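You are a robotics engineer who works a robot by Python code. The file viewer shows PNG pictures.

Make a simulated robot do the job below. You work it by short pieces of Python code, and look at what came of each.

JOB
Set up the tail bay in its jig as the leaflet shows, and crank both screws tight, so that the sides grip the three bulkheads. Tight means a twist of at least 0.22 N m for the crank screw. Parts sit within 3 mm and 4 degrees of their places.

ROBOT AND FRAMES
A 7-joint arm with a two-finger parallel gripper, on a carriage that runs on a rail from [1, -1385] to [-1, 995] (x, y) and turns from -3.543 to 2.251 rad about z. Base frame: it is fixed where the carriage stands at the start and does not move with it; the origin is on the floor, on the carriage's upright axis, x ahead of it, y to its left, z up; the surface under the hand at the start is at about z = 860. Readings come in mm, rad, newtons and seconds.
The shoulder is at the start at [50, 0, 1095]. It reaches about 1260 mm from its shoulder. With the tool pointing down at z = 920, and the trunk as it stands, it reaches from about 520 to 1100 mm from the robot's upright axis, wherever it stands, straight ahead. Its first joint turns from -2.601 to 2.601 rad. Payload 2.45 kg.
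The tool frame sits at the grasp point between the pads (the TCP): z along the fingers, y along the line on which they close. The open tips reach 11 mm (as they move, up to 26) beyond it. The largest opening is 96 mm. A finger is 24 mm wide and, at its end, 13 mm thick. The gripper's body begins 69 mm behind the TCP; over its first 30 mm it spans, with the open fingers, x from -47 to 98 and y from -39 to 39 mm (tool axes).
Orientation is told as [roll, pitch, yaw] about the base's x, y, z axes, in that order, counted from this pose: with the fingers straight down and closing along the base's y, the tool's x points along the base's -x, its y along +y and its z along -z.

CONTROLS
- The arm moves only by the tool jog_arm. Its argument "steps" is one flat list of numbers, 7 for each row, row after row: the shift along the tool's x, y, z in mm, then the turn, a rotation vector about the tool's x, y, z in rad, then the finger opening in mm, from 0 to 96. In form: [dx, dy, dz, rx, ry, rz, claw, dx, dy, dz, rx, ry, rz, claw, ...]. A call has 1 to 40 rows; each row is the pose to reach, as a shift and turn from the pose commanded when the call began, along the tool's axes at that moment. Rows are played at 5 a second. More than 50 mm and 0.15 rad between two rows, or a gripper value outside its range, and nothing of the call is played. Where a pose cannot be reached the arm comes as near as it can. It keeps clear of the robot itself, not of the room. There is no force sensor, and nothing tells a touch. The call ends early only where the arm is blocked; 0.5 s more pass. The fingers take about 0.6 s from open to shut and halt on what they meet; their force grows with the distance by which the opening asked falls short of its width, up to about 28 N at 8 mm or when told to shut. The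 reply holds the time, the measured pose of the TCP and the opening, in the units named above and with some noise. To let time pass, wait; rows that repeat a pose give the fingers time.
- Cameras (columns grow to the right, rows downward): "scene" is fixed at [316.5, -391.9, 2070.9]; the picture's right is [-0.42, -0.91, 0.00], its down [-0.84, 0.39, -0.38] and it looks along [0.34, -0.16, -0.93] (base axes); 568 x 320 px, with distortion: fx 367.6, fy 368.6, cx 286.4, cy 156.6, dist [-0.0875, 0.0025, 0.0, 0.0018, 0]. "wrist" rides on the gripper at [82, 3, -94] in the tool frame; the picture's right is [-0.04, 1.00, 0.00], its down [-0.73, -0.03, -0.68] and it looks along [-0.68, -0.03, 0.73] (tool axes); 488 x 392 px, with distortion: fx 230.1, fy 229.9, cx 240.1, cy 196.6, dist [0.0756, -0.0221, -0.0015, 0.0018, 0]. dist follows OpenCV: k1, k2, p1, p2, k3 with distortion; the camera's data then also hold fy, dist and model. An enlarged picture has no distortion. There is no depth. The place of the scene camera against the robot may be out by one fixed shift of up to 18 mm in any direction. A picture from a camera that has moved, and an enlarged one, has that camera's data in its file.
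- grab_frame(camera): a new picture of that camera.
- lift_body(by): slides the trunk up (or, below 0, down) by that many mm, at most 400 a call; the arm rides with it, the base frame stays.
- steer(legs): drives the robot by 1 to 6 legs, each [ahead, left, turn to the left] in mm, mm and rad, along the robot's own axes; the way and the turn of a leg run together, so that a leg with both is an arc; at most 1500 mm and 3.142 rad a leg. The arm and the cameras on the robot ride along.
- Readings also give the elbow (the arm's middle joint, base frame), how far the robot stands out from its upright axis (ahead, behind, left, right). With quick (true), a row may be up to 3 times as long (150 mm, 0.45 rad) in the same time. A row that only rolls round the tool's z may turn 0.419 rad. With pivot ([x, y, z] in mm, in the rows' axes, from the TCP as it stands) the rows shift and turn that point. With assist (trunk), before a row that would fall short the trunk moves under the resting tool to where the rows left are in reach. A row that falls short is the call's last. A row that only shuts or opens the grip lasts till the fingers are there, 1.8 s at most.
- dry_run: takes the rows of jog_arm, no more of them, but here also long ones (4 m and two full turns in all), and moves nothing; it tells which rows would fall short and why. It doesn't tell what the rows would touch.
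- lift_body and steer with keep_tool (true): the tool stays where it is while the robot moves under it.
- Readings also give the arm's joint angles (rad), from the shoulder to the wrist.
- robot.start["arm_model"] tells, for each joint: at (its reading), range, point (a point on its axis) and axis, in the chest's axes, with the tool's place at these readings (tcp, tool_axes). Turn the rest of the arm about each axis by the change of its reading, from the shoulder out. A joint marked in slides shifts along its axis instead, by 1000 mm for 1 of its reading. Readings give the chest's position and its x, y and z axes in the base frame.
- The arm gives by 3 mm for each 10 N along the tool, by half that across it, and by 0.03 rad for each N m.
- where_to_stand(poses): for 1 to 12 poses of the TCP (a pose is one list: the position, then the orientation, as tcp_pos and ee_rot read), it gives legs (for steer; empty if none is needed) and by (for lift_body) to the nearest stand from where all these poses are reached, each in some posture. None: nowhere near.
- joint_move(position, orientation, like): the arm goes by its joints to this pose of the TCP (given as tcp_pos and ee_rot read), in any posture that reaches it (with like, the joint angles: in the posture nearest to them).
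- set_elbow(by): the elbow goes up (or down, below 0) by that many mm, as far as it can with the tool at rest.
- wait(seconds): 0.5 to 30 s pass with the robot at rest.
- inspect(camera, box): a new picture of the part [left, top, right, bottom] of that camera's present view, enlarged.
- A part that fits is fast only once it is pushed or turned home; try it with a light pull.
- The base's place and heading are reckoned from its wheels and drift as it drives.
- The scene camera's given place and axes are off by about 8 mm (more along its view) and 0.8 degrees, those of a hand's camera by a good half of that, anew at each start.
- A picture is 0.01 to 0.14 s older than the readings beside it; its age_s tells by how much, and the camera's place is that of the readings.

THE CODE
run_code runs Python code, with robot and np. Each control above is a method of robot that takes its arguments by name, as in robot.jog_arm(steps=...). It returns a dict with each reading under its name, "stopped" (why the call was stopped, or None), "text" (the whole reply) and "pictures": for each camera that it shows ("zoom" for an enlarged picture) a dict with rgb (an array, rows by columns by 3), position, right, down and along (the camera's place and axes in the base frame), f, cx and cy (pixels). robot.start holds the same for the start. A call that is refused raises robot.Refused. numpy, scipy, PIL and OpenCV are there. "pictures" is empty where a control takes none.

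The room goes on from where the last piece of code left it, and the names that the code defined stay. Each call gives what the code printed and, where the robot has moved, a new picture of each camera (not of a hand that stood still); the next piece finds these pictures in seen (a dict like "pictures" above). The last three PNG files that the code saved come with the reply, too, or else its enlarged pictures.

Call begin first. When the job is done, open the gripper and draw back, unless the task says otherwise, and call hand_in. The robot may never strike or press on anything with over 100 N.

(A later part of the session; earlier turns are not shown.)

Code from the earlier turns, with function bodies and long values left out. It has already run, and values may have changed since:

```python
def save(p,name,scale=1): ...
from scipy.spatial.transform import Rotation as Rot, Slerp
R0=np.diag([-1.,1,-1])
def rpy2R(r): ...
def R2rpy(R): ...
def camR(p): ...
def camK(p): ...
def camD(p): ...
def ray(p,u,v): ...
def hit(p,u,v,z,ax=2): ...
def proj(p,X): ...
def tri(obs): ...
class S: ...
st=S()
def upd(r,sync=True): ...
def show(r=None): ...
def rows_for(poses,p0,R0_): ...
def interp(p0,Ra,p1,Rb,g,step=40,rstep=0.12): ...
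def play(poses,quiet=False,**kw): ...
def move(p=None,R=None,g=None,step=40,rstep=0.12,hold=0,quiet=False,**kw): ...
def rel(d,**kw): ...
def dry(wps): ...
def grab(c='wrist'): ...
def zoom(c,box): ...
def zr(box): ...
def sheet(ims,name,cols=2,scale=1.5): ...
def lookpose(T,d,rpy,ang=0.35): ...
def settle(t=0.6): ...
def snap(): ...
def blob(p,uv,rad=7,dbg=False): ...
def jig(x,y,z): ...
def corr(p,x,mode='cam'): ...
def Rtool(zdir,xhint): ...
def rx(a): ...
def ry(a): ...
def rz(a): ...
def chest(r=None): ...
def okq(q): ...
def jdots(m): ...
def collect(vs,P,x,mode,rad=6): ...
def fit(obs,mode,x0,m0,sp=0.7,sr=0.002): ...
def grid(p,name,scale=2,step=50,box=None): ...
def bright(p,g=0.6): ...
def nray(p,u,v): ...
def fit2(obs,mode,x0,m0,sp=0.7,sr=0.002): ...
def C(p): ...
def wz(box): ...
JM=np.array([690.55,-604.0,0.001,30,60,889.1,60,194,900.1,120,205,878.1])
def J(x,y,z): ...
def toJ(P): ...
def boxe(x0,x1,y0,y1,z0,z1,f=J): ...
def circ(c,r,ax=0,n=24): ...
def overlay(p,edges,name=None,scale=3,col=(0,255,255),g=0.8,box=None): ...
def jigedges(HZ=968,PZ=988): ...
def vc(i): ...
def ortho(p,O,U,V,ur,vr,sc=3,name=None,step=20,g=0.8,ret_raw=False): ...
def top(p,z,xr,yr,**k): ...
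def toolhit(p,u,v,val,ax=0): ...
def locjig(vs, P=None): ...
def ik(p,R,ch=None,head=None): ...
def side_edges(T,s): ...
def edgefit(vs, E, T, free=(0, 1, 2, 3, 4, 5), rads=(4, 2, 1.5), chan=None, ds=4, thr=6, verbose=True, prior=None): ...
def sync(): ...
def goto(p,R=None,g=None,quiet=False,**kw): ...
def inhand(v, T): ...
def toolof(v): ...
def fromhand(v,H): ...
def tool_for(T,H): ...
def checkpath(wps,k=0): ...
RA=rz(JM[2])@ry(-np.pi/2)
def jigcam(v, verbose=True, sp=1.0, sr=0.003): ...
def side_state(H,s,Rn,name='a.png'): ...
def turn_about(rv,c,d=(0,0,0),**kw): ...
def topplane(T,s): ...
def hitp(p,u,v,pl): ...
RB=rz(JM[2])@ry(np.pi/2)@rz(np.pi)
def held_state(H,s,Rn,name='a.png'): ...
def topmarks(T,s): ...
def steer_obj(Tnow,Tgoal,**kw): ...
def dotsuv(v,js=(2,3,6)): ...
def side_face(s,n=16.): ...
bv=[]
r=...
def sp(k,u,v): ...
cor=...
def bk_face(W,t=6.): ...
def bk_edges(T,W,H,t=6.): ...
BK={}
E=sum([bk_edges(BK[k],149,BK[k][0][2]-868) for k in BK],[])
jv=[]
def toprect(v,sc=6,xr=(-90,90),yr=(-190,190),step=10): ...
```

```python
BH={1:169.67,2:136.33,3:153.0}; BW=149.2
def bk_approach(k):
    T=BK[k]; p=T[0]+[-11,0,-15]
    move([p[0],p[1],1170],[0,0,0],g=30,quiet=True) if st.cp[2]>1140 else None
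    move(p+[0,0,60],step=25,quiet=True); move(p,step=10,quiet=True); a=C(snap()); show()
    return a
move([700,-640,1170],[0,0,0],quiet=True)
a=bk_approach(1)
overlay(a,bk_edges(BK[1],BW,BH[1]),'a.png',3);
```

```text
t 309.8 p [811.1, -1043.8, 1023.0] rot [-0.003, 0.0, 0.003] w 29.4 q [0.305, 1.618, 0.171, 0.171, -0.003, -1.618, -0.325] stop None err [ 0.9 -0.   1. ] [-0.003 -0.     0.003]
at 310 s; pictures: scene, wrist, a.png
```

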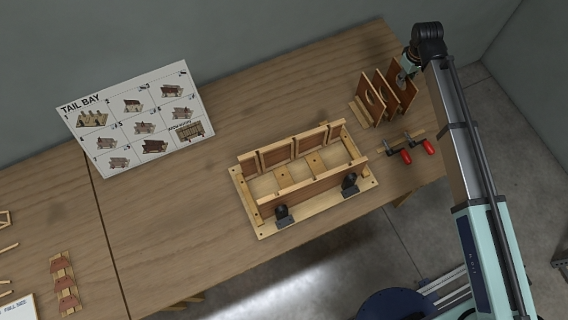

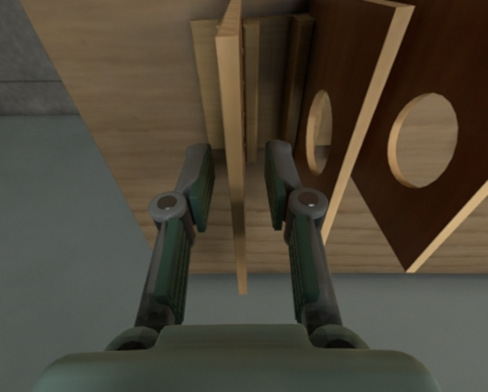

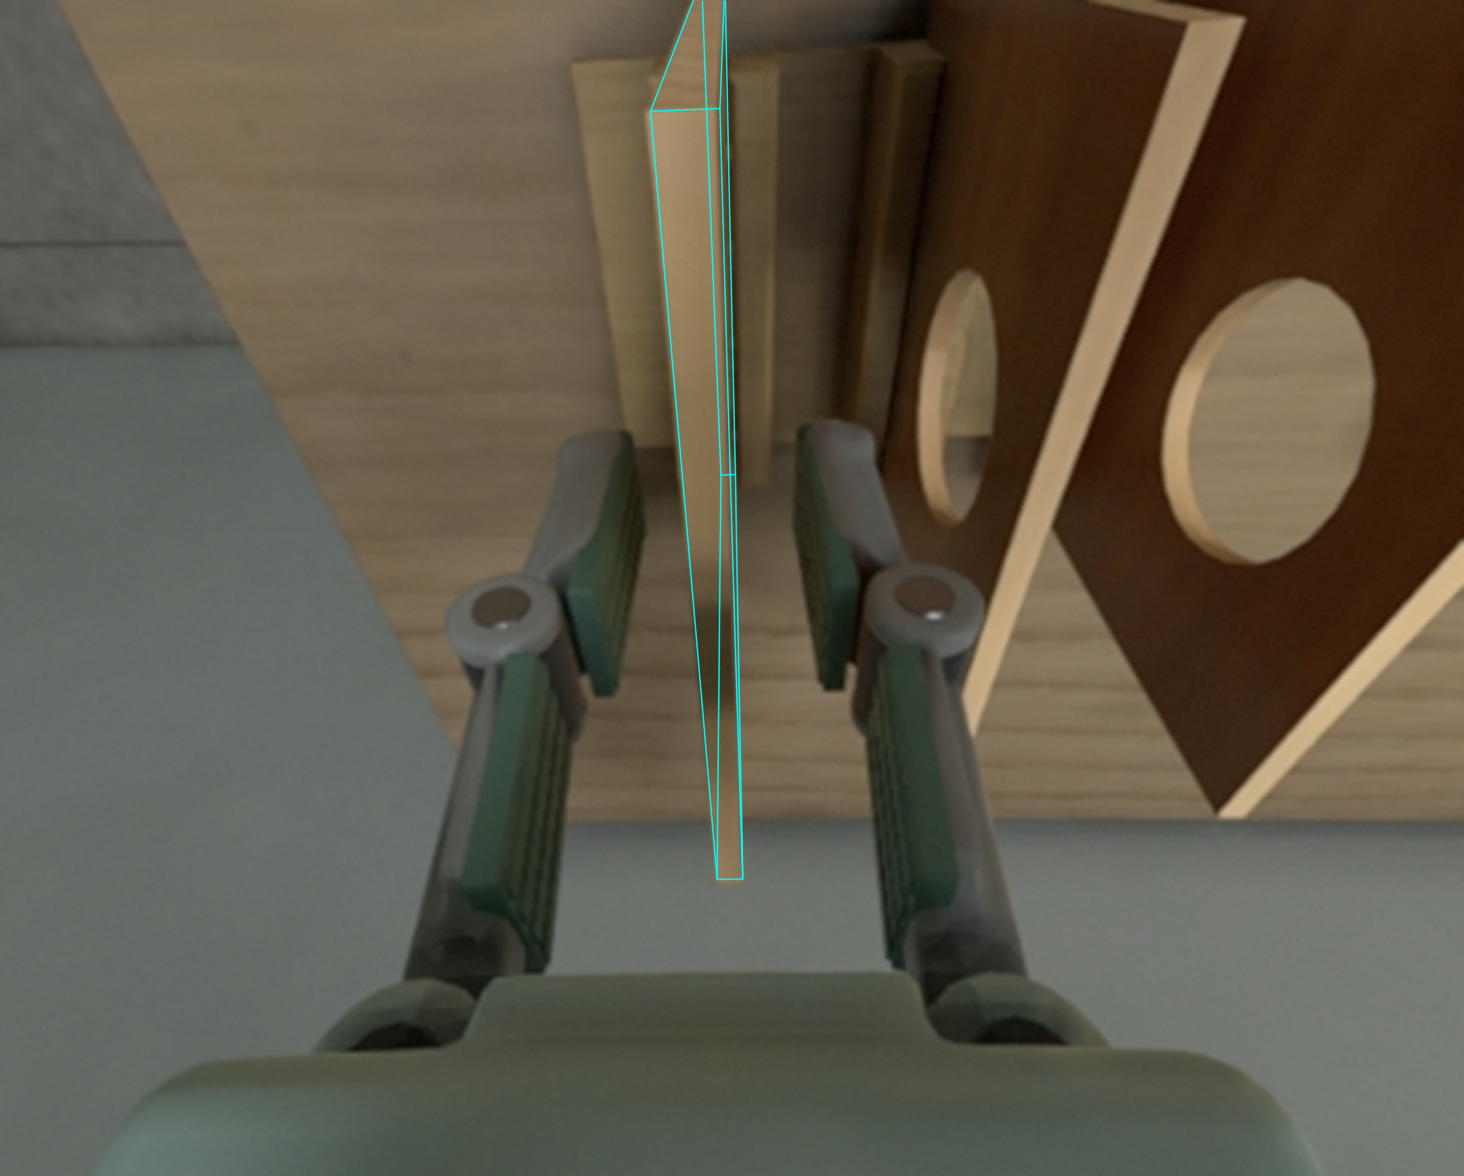

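```python
def bk_face(W,t=6.):
    E=[]
    for s in(-1,1):
        E.append((np.array([-W/2+2,s*t/2,0]),np.array([W/2-2,s*t/2,0]),np.array([0,-s,0.])))
        for rep in range(6): E.append((np.array([s*W/2,-t/2+1+rep*.15,0]),np.array([s*W/2,t/2-1.8+rep*.15,0]),np.array([-s,0,0.])))
    return E
def bk_zooms():
    z1=wz([195,5,276,70]); z2=wz([200,255,281,320]); return z1,z2
def bk_grasp(k):
    move(g=12,hold=1,quiet=True); move(g=0,hold=3,quiet=True); a=C(snap()); show(); z1,z2=bk_zooms()
    T=edgefit([a,z1,z2],bk_face(BW),(BK[k][0],rz(0.001)),free=(0,1,2,5),rads=(3,2,1),thr=1.5)
    H=inhand(a,T); print('in hand',H[0],Rot.from_matrix(H[1]@R0.T).as_rotvec())
    return H,a,z1,z2,T
H1,a,z1,z2,T=bk_grasp(1)
rel([0,0,15],step=4,quiet=True); rel([0,0,40],step=10,quiet=True); rel([0,0,130],step=30)
b=C(snap()); y1,y2=bk_zooms()
sheet([overlay(v,bk_edges(fromhand(v,H1),BW,BH[1]),None,1.5) for v in(z1,z2,y1,y2)],'a.png',2,1)
```

```text
t 312.6 p [811.1, -1043.8, 1023.0] rot [-0.003, 0.0, 0.003] w 5.6 q [0.305, 1.618, 0.171, 0.171, -0.003, -1.618, -0.325] stop None err [ 0.9 -0.   1. ] [-0.003 -0.     0.003]
fit n 126 med 0.21 p [  821.06 -1043.49  1038.08] rv [0.    0.    0.001] d [-0.11  0.29  1.03  0.07]
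in hand [ -9.679   0.299 -15.037] [-0.004  0.     0.001]
t 316.7 p [810.6, -1046.3, 1208.2] rot [-0.003, 0.001, 0.005] w 5.6 q [0.307, 1.841, 0.187, 0.187, -0.005, -1.841, -0.328] stop None err [ 0.4 -2.5  1.2] [-0.003  0.001  0.005]
at 317 s; pictures: scene, wrist, a.png
```

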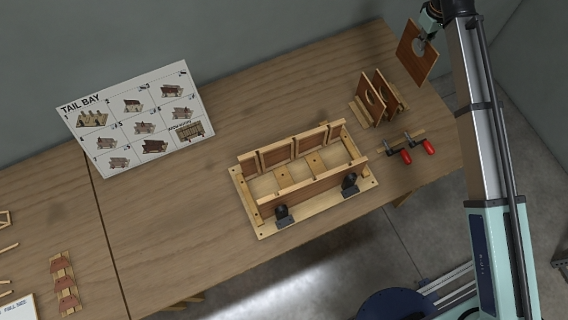

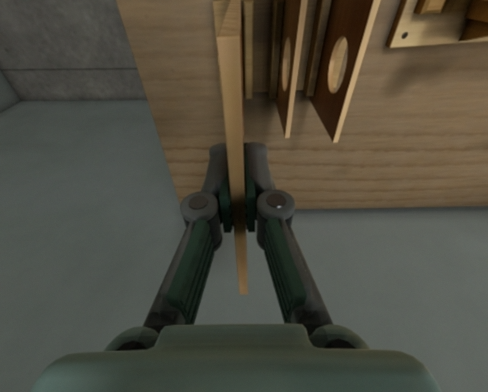

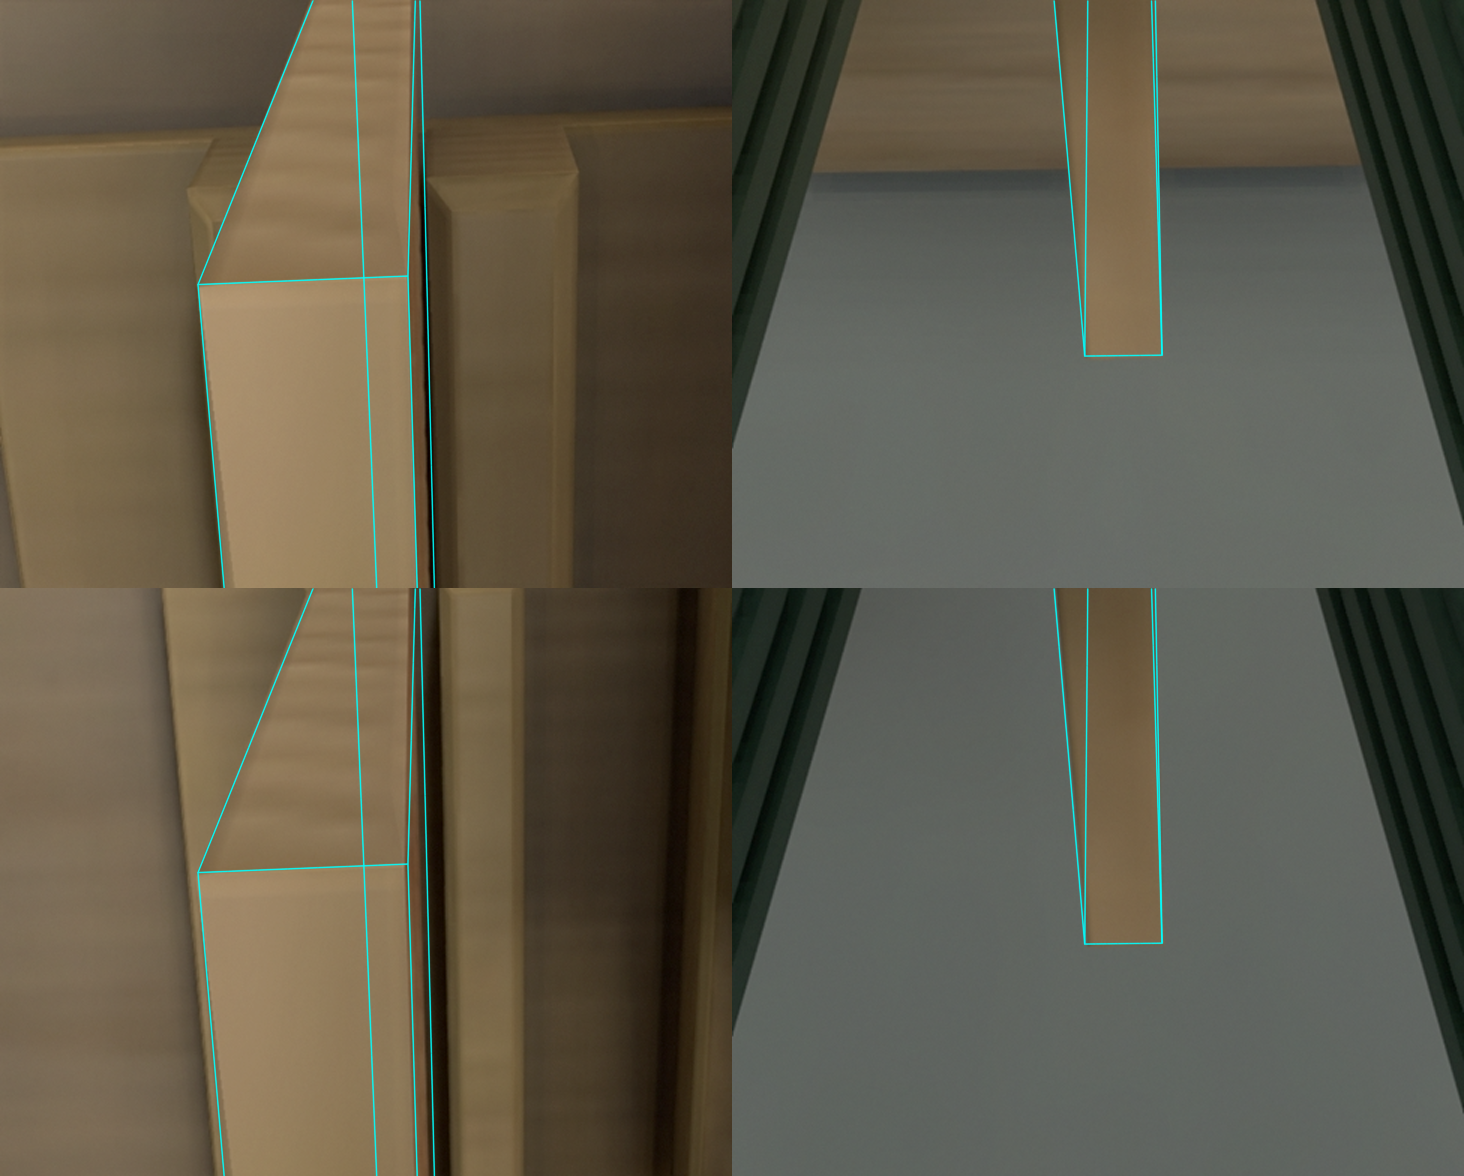

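```python
def bottomH(H,k): 
    Rn=Rot.from_rotvec([0,*Rot.from_matrix(H[1]@R0.T).as_rotvec()[1:]]).as_matrix()@R0
    return H[0]+Rn@[0,0,-BH[k]],Rn
def bk_edges2(T,k): return boxe(-BW/2,BW/2,-3,3,0,BH[k],f=lambda x,y,z:T[0]+T[1]@[x,y,z])
TAf=(J(78.35,0.1,878),RA); TBf=(J(-80.35,0.3,878),rz(0.0054)@RB)
def bk_state(Hb,k,name='a.png',sp=1.0):
    a=jigcam(C(snap())); T=fromhand(a,Hb)
    print('corners near',toJ(T[0]+T[1]@[-BW/2,0,0]).round(2),'far',toJ(T[0]+T[1]@[BW/2,0,0]).round(2),'rot',Rot.from_matrix(T[1]@rz(-JM[2])).as_rotvec().round(4)); show()
    if name: overlay(a,bk_edges2(T,k)+topmarks(TAf,1)+topmarks(TBf,-1),name,3)
    return a,T
Hb=bottomH(H1,1)
Tg=(J(0.5,120.2,1072),rz(JM[2])@ry(-0.03)); pf,Rf=tool_for(Tg,Hb); print(pf)
wps=[([800,-1040,1235],st.cR),([pf[0]+10,-800,1240],Rf),(pf+[0,0,12],Rf),(pf,Rf)]
checkpath(wps)
for w_ in wps: move(*w_,step=30,quiet=True)
a,T=bk_state(Hb,1)
save(zoom('scene',[225,125,325,215]),'b.png',2)
```

```text
[ 676.583 -484.519 1226.269]
ok [  0.304   1.877 828.724  -0.     -1.877  -0.321] maxstep 0
ok [ -0.002   1.955 679.395   0.001  -1.925  -0.017] maxstep 0.05
ok [ -0.476   1.921 736.05   -0.014  -1.894   0.452] maxstep 0.06
ok [ -0.476   1.906 732.014  -0.014  -1.879   0.452] maxstep 0
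dots [0, 1, 2, 3, 6, 7, 11] max 0.11 shift [ 0.3  -0.07  1.14] [-1.6 -1.9  3.1]
corners near [ -73.77  119.45 1070.56] far [  75.35  119.4  1075.32] rot [-0.004 -0.032 -0.   ]
t 324.3 p [675.5, -484.3, 1226.4] rot [-0.004, -0.031, 0.005] w 5.6 q [-0.475, 1.906, 0.136, 0.136, -0.019, -1.88, 0.45] stop None err [-1.1  0.2  0.1] [-0.004 -0.001  0.003]
at 324 s; pictures: scene, wrist, a.png, b.png
```

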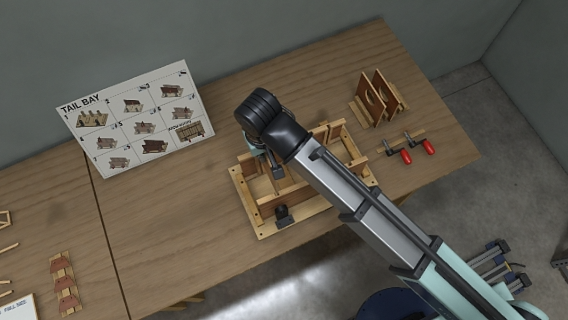

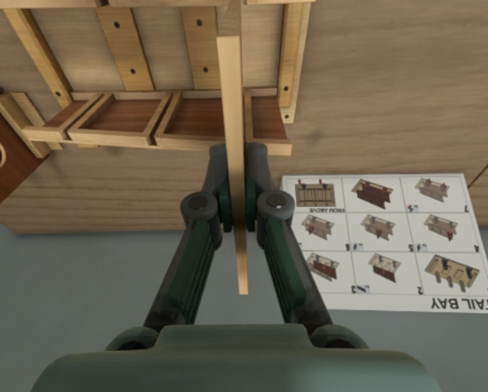

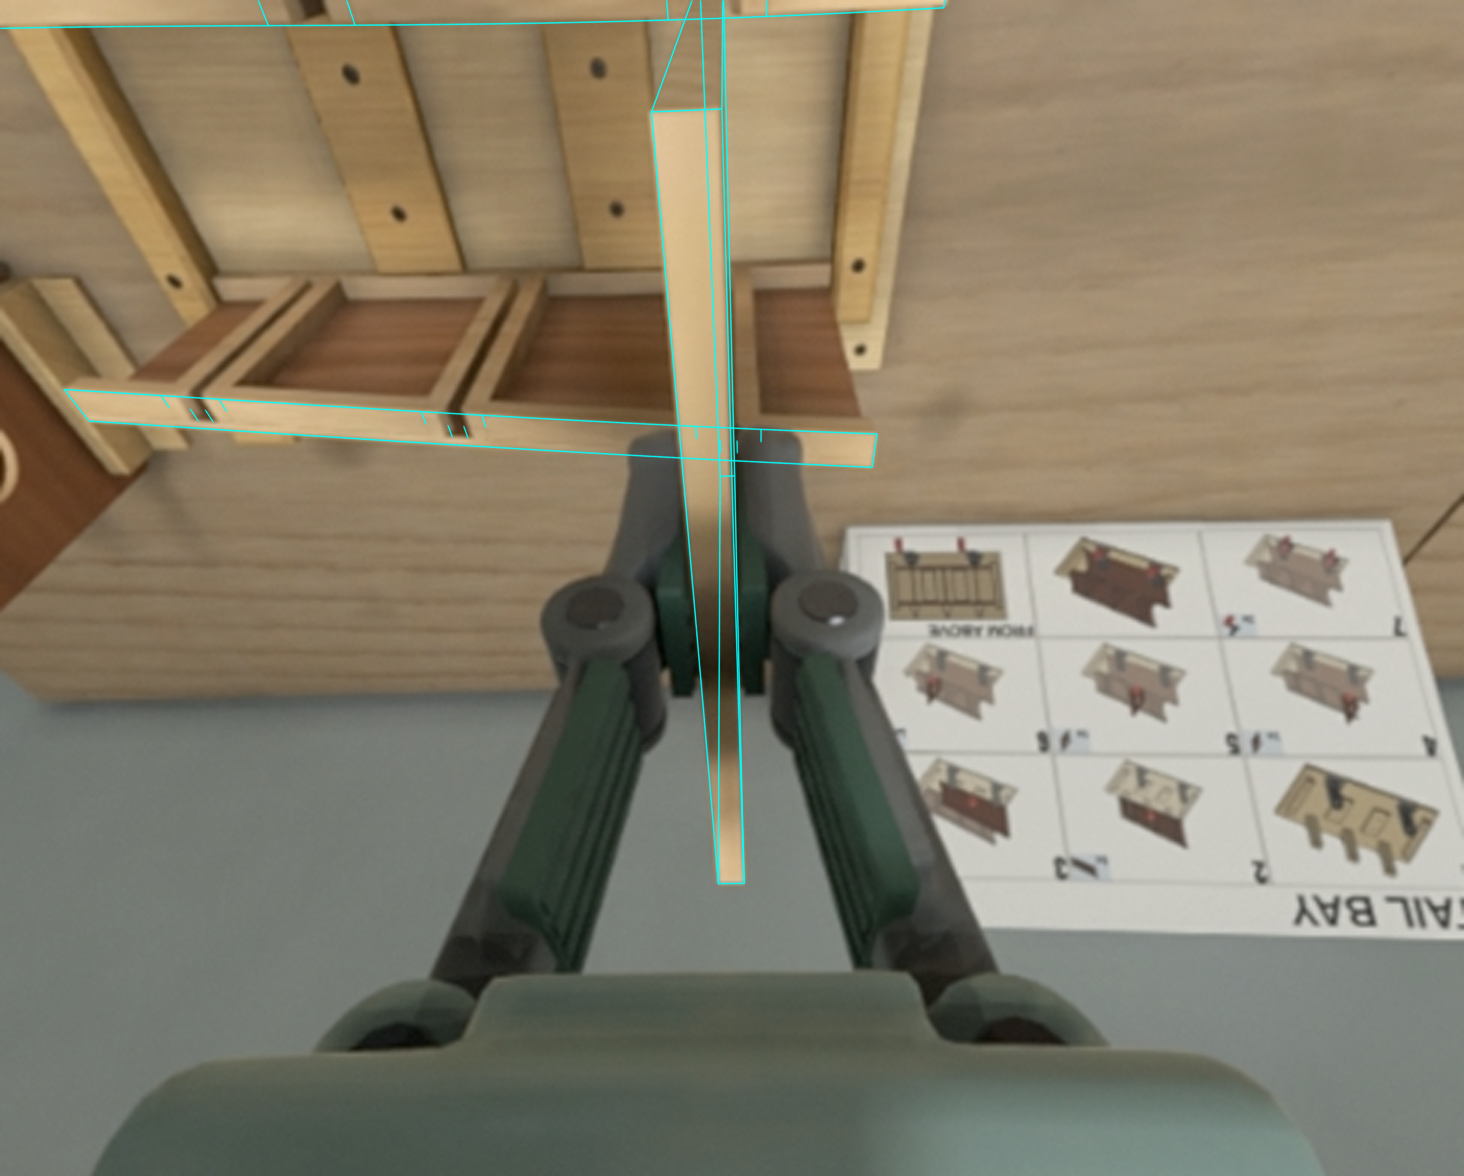

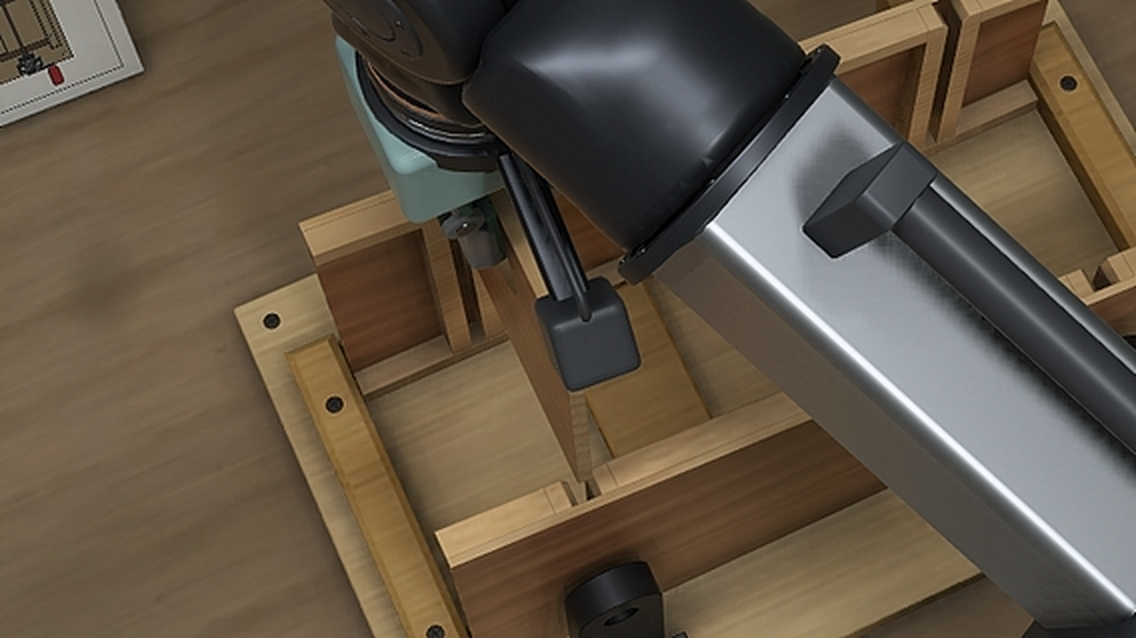

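```python
rel([-1.0,0.7,-4],step=2,quiet=True); rel([0,0,-9],step=3,quiet=True); rel([-1.9,0,0],step=1,quiet=True)
a,T=bk_state(Hb,1,None)
rel([0,0,-9],step=2,quiet=True)
a,T=bk_state(Hb,1,None); y1,y2=bk_zooms()
sheet([overlay(v,bk_edges(fromhand(v,H1),BW,BH[1]),None,1.2) for v in(y1,y2)],'a.png',2,1)
save(zoom('scene',[225,135,325,205]),'b.png',2)
```

```text
dots [0, 1, 2, 3, 6, 7, 11] max 0.15 shift [-0.36 -0.13  1.04] [-0.7 -2.2  2.8]
corners near [ -76.72  119.97 1056.95] far [  72.41  119.95 1061.56] rot [-0.004 -0.031 -0.   ]
t 327.6 p [673.9, -483.5, 1211.8] rot [-0.004, -0.031, 0.005] w 5.6 q [-0.478, 1.89, 0.133, 0.133, -0.019, -1.864, 0.452] stop None err [ 0.2  0.3 -1.5] [-0.004 -0.001  0.003]
dots [0, 1, 2, 3, 6, 7, 11] max 0.14 shift [-0.18  0.01  0.39] [-0.4 -2.6  1.9]
corners near [ -77.23  120.73 1048.6 ] far [  71.9   120.66 1053.19] rot [-0.005 -0.031 -0.001]
t 329.6 p [672.5, -483.2, 1204.7] rot [-0.004, -0.031, 0.005] w 5.6 q [-0.48, 1.88, 0.131, 0.131, -0.019, -1.852, 0.454] stop None err [-1.2  0.6  0.4] [-0.004 -0.001  0.003]
at 330 s; pictures: scene, wrist, a.png, b.png
```

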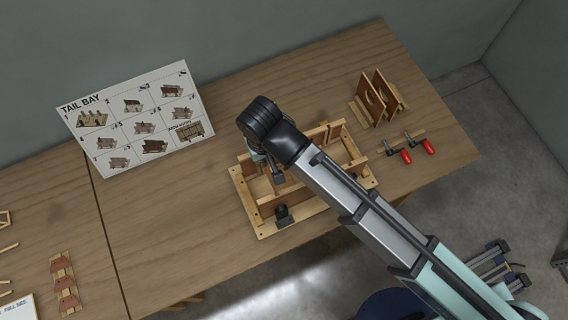

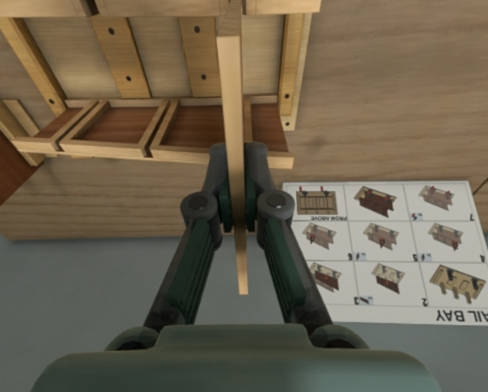

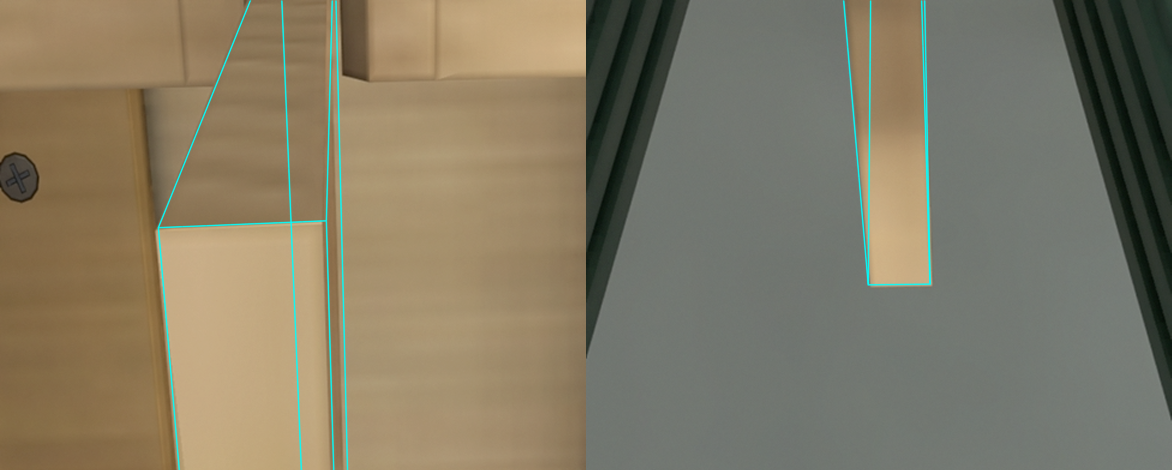

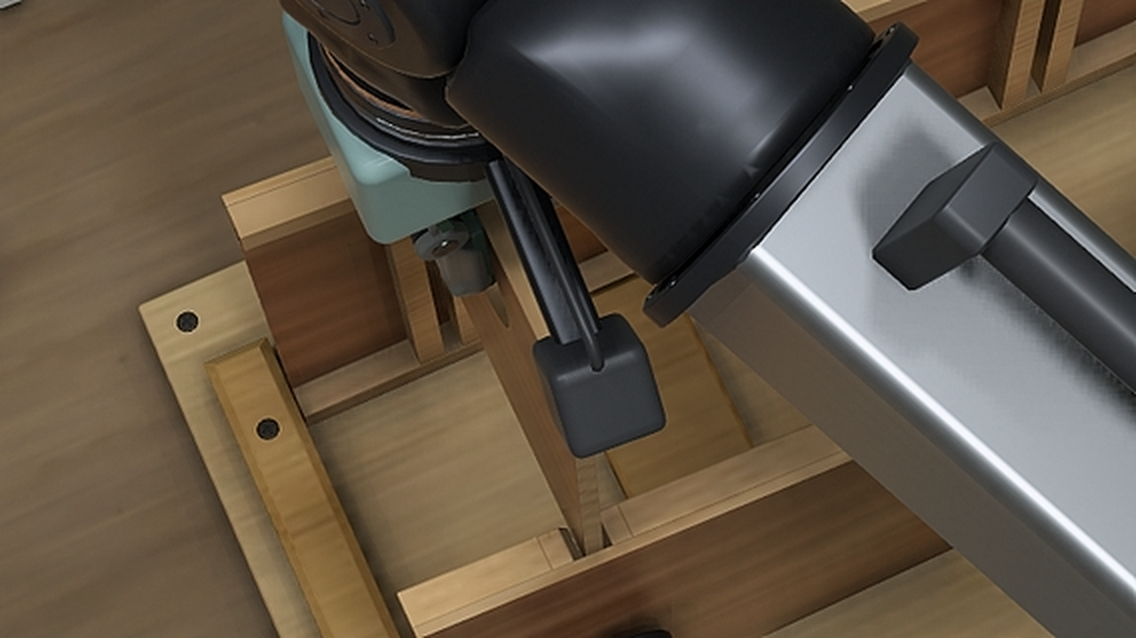

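```python
turn_about([0.0,0.028,0],T[0],d=[1.0,-0.4,-3],rstep=0.01,quiet=True)
a,T=bk_state(Hb,1,None)
```

```text
dots [0, 1, 2, 3, 6, 7, 11] max 0.13 shift [-0.4  -0.22  0.85] [ 0.4 -2.3  1.8]
corners near [ -75.87  121.25 1047.04] far [  73.33  120.94 1047.79] rot [-0.001 -0.005 -0.002]
t 331.2 p [679.0, -483.6, 1201.6] rot [-0.001, -0.006, 0.003] w 5.6 q [-0.471, 1.871, 0.136, 0.136, -0.003, -1.868, 0.452] stop None err [ 0.   0.6 -0. ] [-0.001 -0.004  0.001]
at 331 s; pictures: scene, wrist
```

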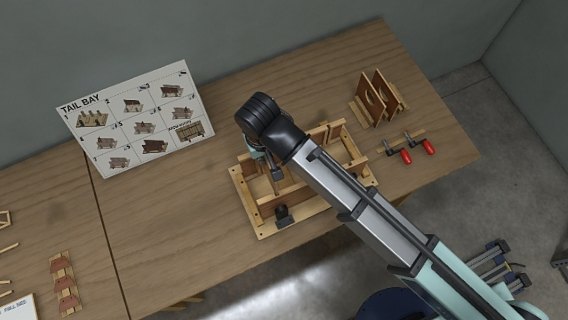

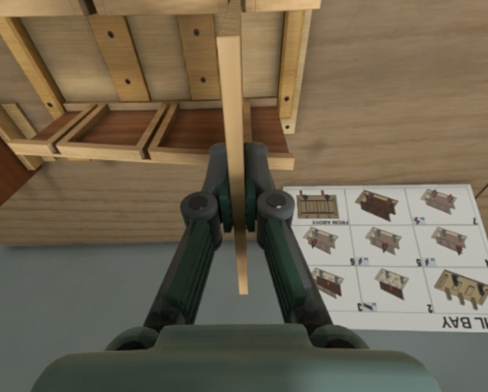

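```python
turn_about([0.0,0.002,0],T[0],d=[-0.1,-0.7,-20],step=5,quiet=True)
rel([0,0,-40],step=8,quiet=True)
a,T=bk_state(Hb,1,None)
rel([0,0,-50],step=8,quiet=True)
a,T=bk_state(Hb,1,'a.png')
```

```text
dots [0, 1, 2, 3, 6, 7, 11] max 0.12 shift [-0.06 -0.06  0.65] [-0.5 -1.4  1.2]
corners near [-75.67 119.69 986.72] far [ 73.53 119.41 987.39] rot [ 0.002 -0.004 -0.002]
t 334.6 p [679.0, -485.3, 1140.9] rot [0.003, -0.005, 0.002] w 5.6 q [-0.468, 1.791, 0.127, 0.127, 0.0, -1.785, 0.449] stop None err [-0.2 -0.4 -0.7] [ 0.003 -0.005  0.   ]
dots [0, 1, 2, 3, 7, 11] max 0.11 shift [-0.45 -0.28  0.48] [-1.4 -1.5  2. ]
corners near [-75.24 119.83 936.93] far [ 73.96 119.62 937.55] rot [ 0.001 -0.004 -0.001]
t 337.2 p [679.3, -485.0, 1091.3] rot [0.003, -0.003, 0.002] w 5.6 q [-0.468, 1.721, 0.122, 0.122, 0.0, -1.717, 0.449] stop None err [ 0.1 -0.1 -0.3] [ 0.003 -0.003  0.   ]
at 337 s; pictures: scene, wrist, a.png
```

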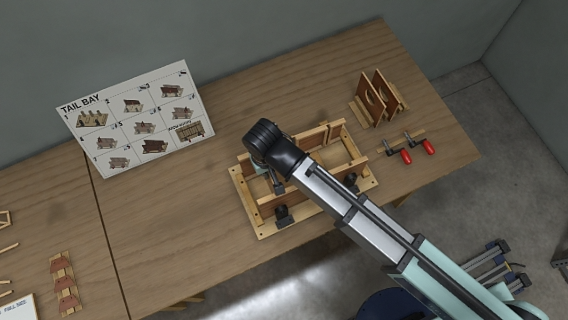

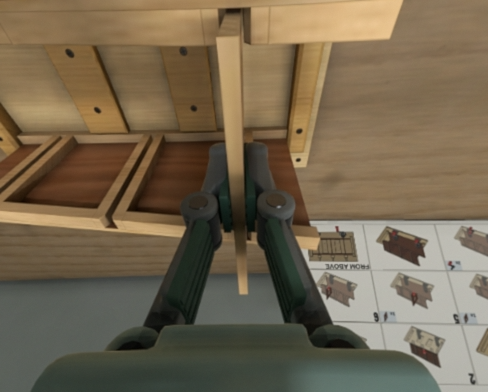

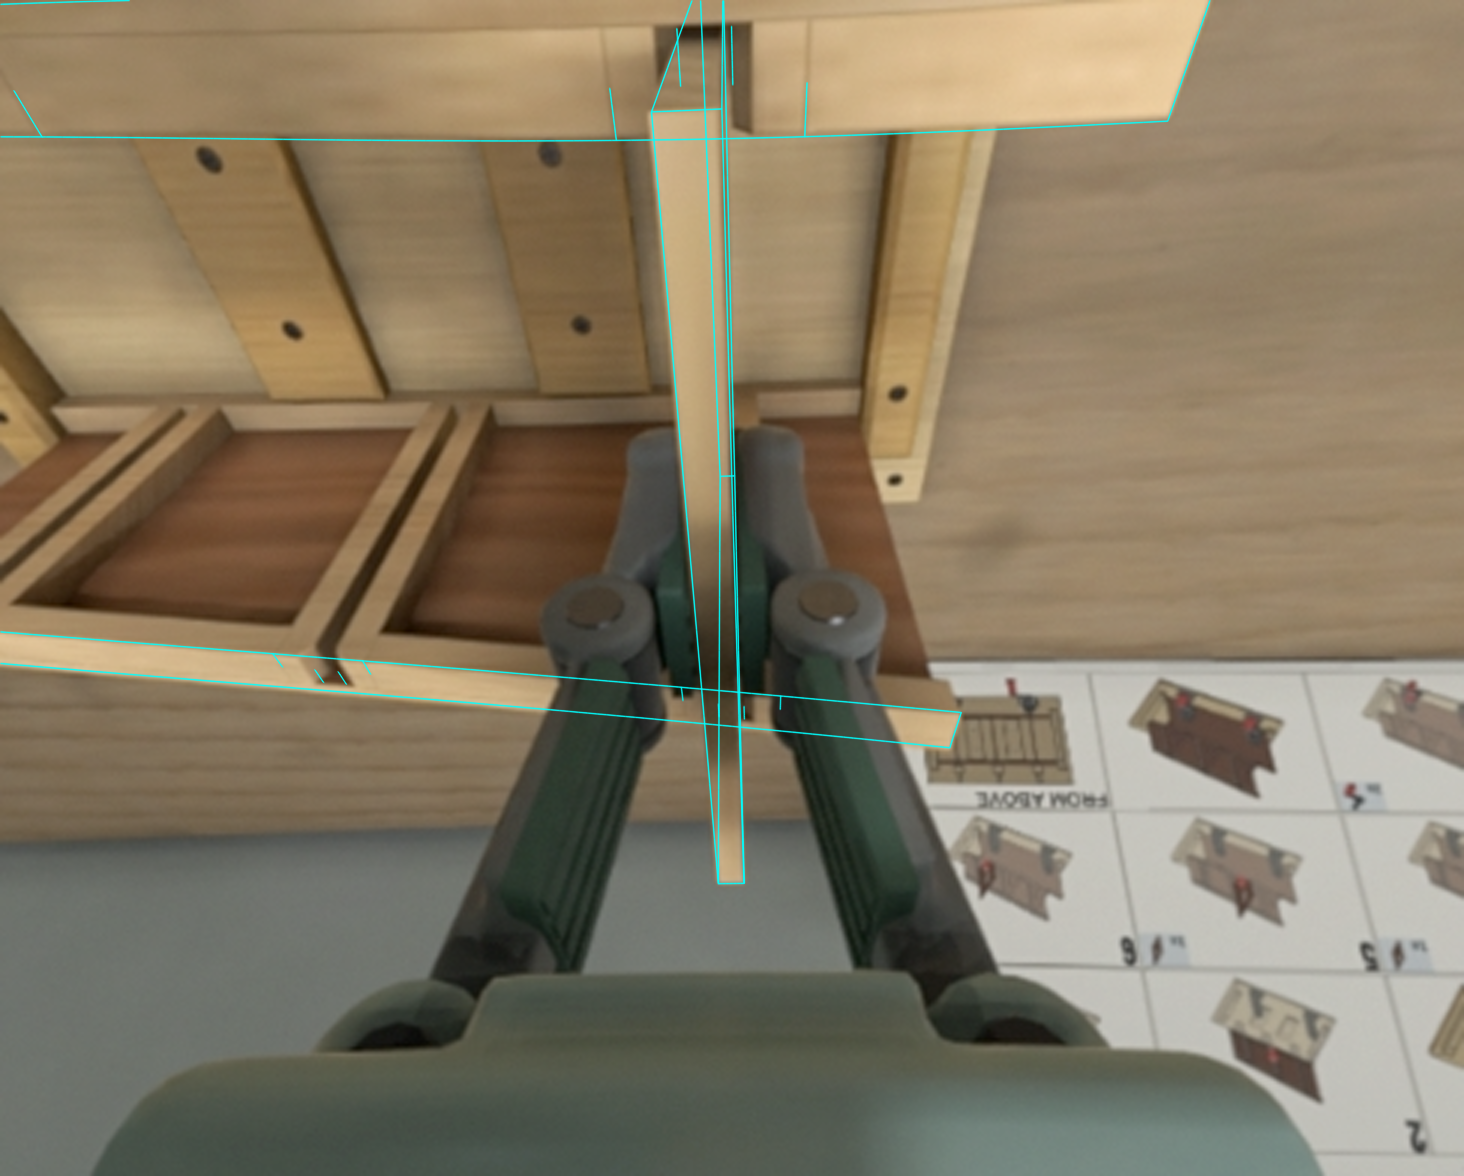

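```python
rel([0,0,-42],step=7,quiet=True)
a,T=bk_state(Hb,1,None)
rel([0,0,890-T[0][2]-0.8],step=1.5,quiet=True)
a,T=bk_state(Hb,1,None)
rel([0,0,-1],quiet=True)
a,T=bk_state(Hb,1,'a.png')
```

```text
dots [2, 3, 7, 11] max 0.02 shift [ 0.16 -0.19  0.72] [-1.2 -1.8  0.8]
corners near [-74.93 119.28 895.98] far [ 74.27 119.29 896.73] rot [ 0.    -0.005  0.   ]
t 339.3 p [678.8, -486.1, 1049.9] rot [0.0, -0.003, 0.004] w 5.6 q [-0.468, 1.663, 0.12, 0.12, -0.002, -1.658, 0.447] stop None err [-0.4 -1.2  0.3] [-0.    -0.003  0.002]
dots [2, 3, 7, 11] max 0.05 shift [-0.68 -0.47  0.69] [-0.2 -1.9  0.4]
corners near [-75.1  119.36 890.68] far [ 74.1  119.25 890.93] rot [ 0.001 -0.002 -0.001]
t 341.1 p [680.1, -485.2, 1044.6] rot [0.002, -0.001, 0.001] w 5.6 q [-0.466, 1.656, 0.12, 0.12, 0.0, -1.653, 0.447] stop None err [ 0.9 -0.3  2.1] [ 0.002 -0.001 -0.001]
dots [2, 3, 7, 11] max 0.04 shift [-0.68 -0.41  0.73] [ 0.1 -2.1  0.3]
corners near [-75.14 119.4  890.66] far [ 74.06 119.28 890.8 ] rot [ 0.001 -0.001 -0.001]
t 342.1 p [680.2, -485.2, 1044.5] rot [0.002, -0.001, 0.001] w 5.6 q [-0.466, 1.655, 0.12, 0.12, 0.0, -1.655, 0.447] stop None err [ 1.  -0.3  3. ] [ 0.002 -0.001 -0.001]
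at 342 s; pictures: scene, wrist, a.png
```

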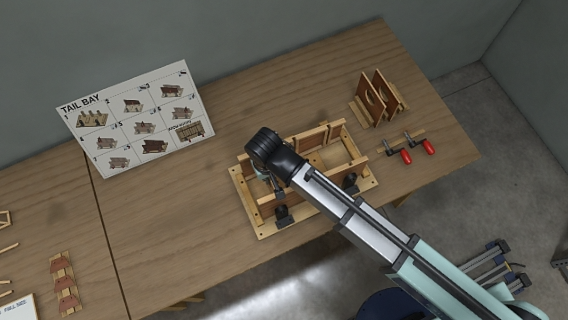

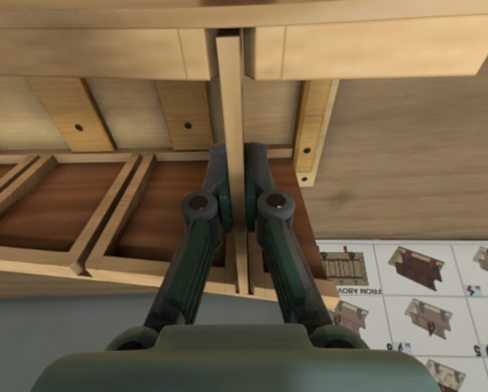

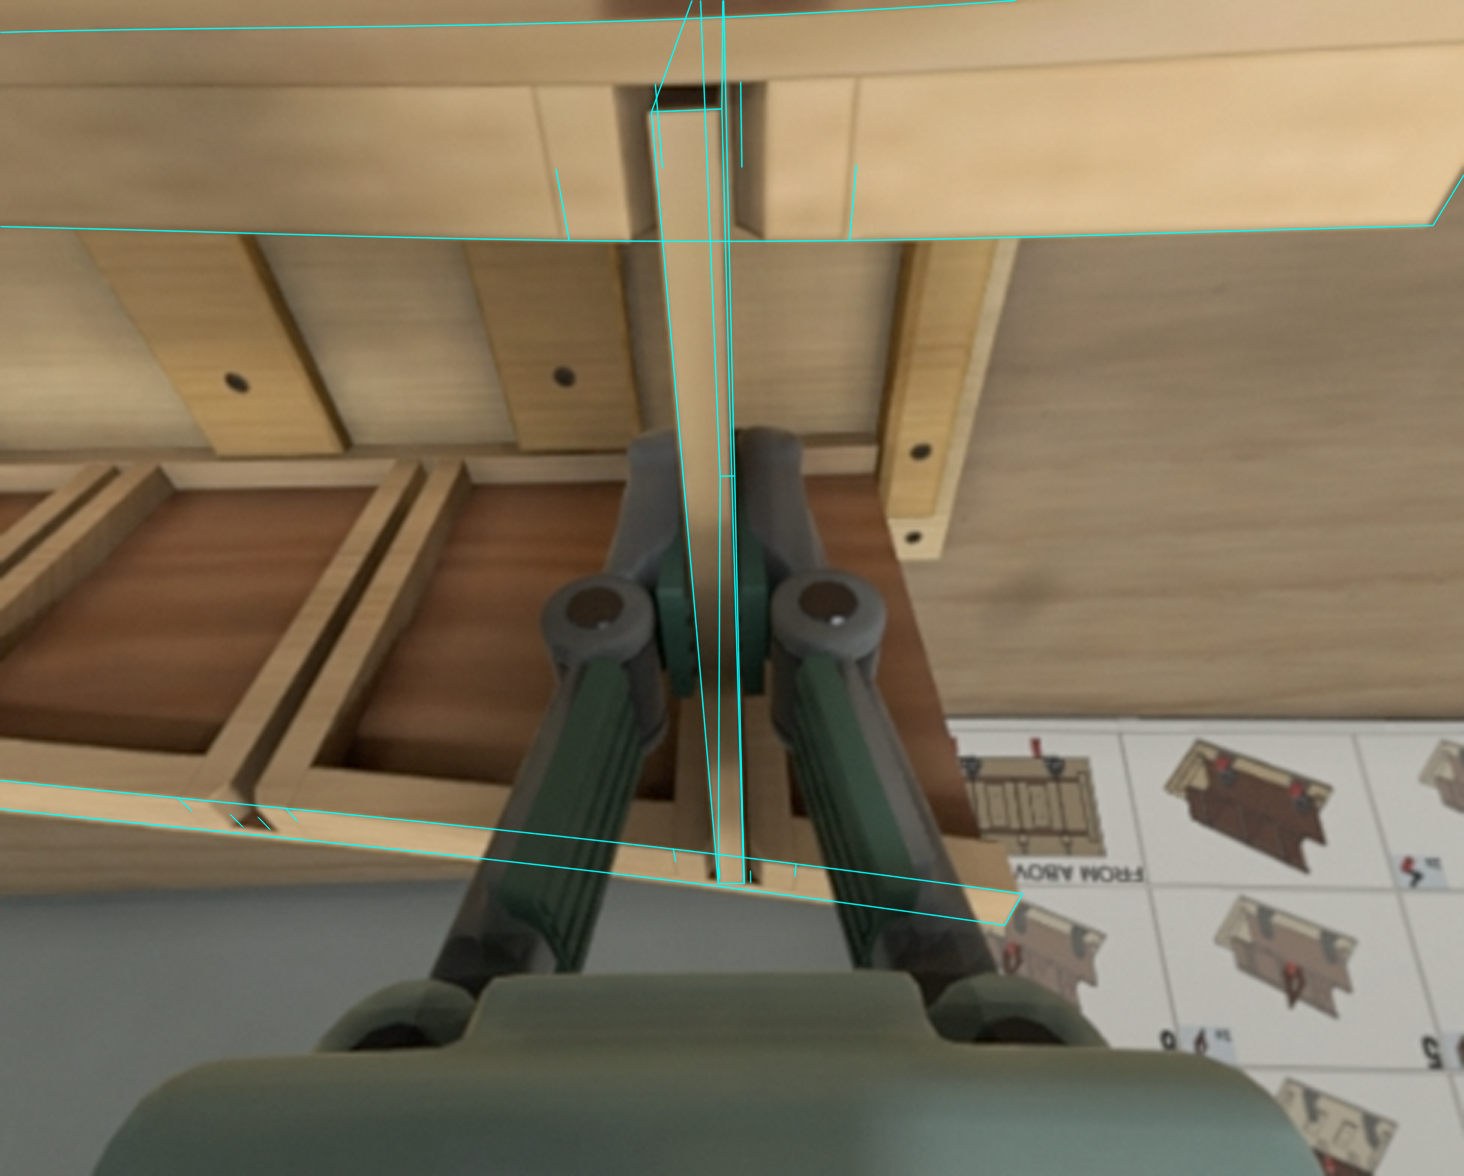

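```python
def release():
    rel([0,0,2.0],quiet=True); move(g=11,hold=2,quiet=True); move(g=30,hold=2,quiet=True); rel([0,0,50],step=12,quiet=True); move([st.cp[0],st.cp[1],1160],quiet=True)
release()
a=bk_approach(3)
T=edgefit([a],bk_face(BW),BK[3],free=(0,1,2,5),thr=2); print(inhand(a,T)[0])
overlay(a,bk_edges(T,BW,BH[3]),'a.png',2);
```

```text
t 354.3 p [810.2, -926.1, 1005.7] rot [0.002, -0.001, 0.001] w 30.2 q [0.161, 1.599, 0.157, 0.157, 0.002, -1.597, -0.18] stop None err [-0.  -1.8 -0.4] [ 0.002 -0.001  0.001]
fit n 77 med 0.1 p [ 820.59 -924.52 1020.12] rv [-0.     0.002  0.001] d [-0.66 -0.17 -1.02 -0.16]
[ -9.456   1.256 -14.714]
at 354 s; pictures: scene, wrist, a.png
```

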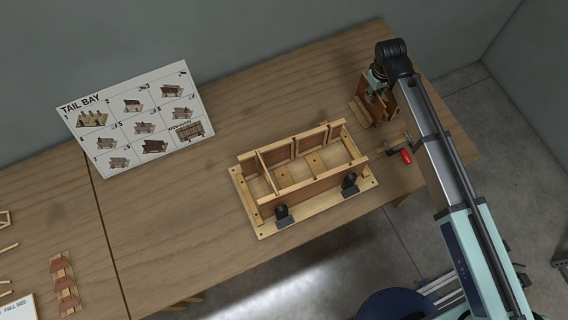

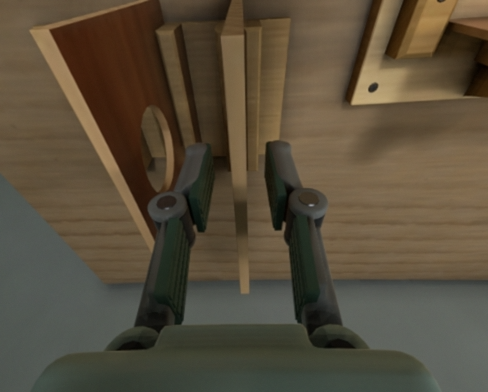

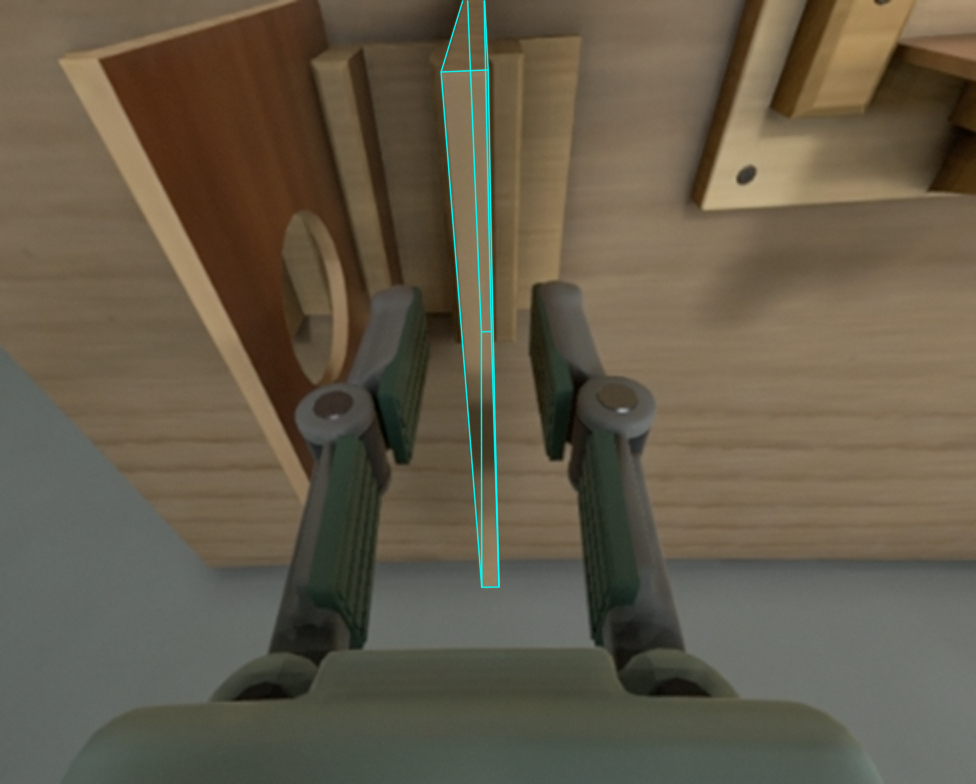

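```python
rel([0,0.9,0],quiet=True)
H3,a,z1,z2,T=bk_grasp(3)
rel([0,0,15],step=4,quiet=True); rel([0,0,40],step=10,quiet=True); move([st.cp[0],st.cp[1],1215],step=30,quiet=True)
b=C(snap()); y1,y2=bk_zooms()
sheet([overlay(v,bk_edges(fromhand(v,H3),BW,BH[3]),None,1.0) for v in(z1,z2,y1,y2)],'b.png',2,1)
Hb=bottomH(H3,3)
Tg=(J(0.3,0.2,1055),rz(JM[2])@ry(-0.03)); pf,Rf=tool_for(Tg,Hb); print(pf)
wps=[([pf[0]+10,-800,1215],Rf),(pf+[0,0,15],Rf),(pf,Rf)]
checkpath(wps)
for w_ in wps: move(*w_,step=30,quiet=True)
a,T=bk_state(Hb,3)
```

```text
t 358.1 p [812.4, -923.9, 1006.9] rot [0.0, -0.001, 0.001] w 5.6 q [0.157, 1.599, 0.157, 0.157, 0.002, -1.597, -0.176] stop None err [ 2.2 -0.5  0.8] [ 0.    -0.001  0.001]
fit n 129 med 0.24 p [ 821.14 -922.48 1021.46] rv [0. 0. 0.] d [-0.11  1.87  0.33 -0.14]
in hand [ -8.572   0.449 -14.782] [0.    0.001 0.002]
[ 678.058 -604.67  1192.888]
ok [ -0.002   1.92  671.609   0.001  -1.888  -0.017] maxstep 0.04
ok [ -0.308   1.901 685.408  -0.009  -1.871   0.286] maxstep 0.06
ok [ -0.308   1.881 680.687  -0.009  -1.85    0.286] maxstep 0
dots [0, 1, 2, 3, 6] max 0.17 shift [-0.68  0.01  0.71] [ 0.3 -1.9  1.2]
corners near [ -73.08    1.21 1052.75] far [  76.03    1.21 1057.9 ] rot [ 0.001 -0.035  0.   ]
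t 368.5 p [679.4, -603.8, 1192.7] rot [0.002, -0.035, 0.005] w 5.6 q [-0.307, 1.881, 0.11, 0.11, -0.009, -1.845, 0.284] stop None err [ 1.3  0.9 -0.2] [ 0.002 -0.004  0.003]
at 369 s; pictures: scene, wrist, b.png, a.png
```

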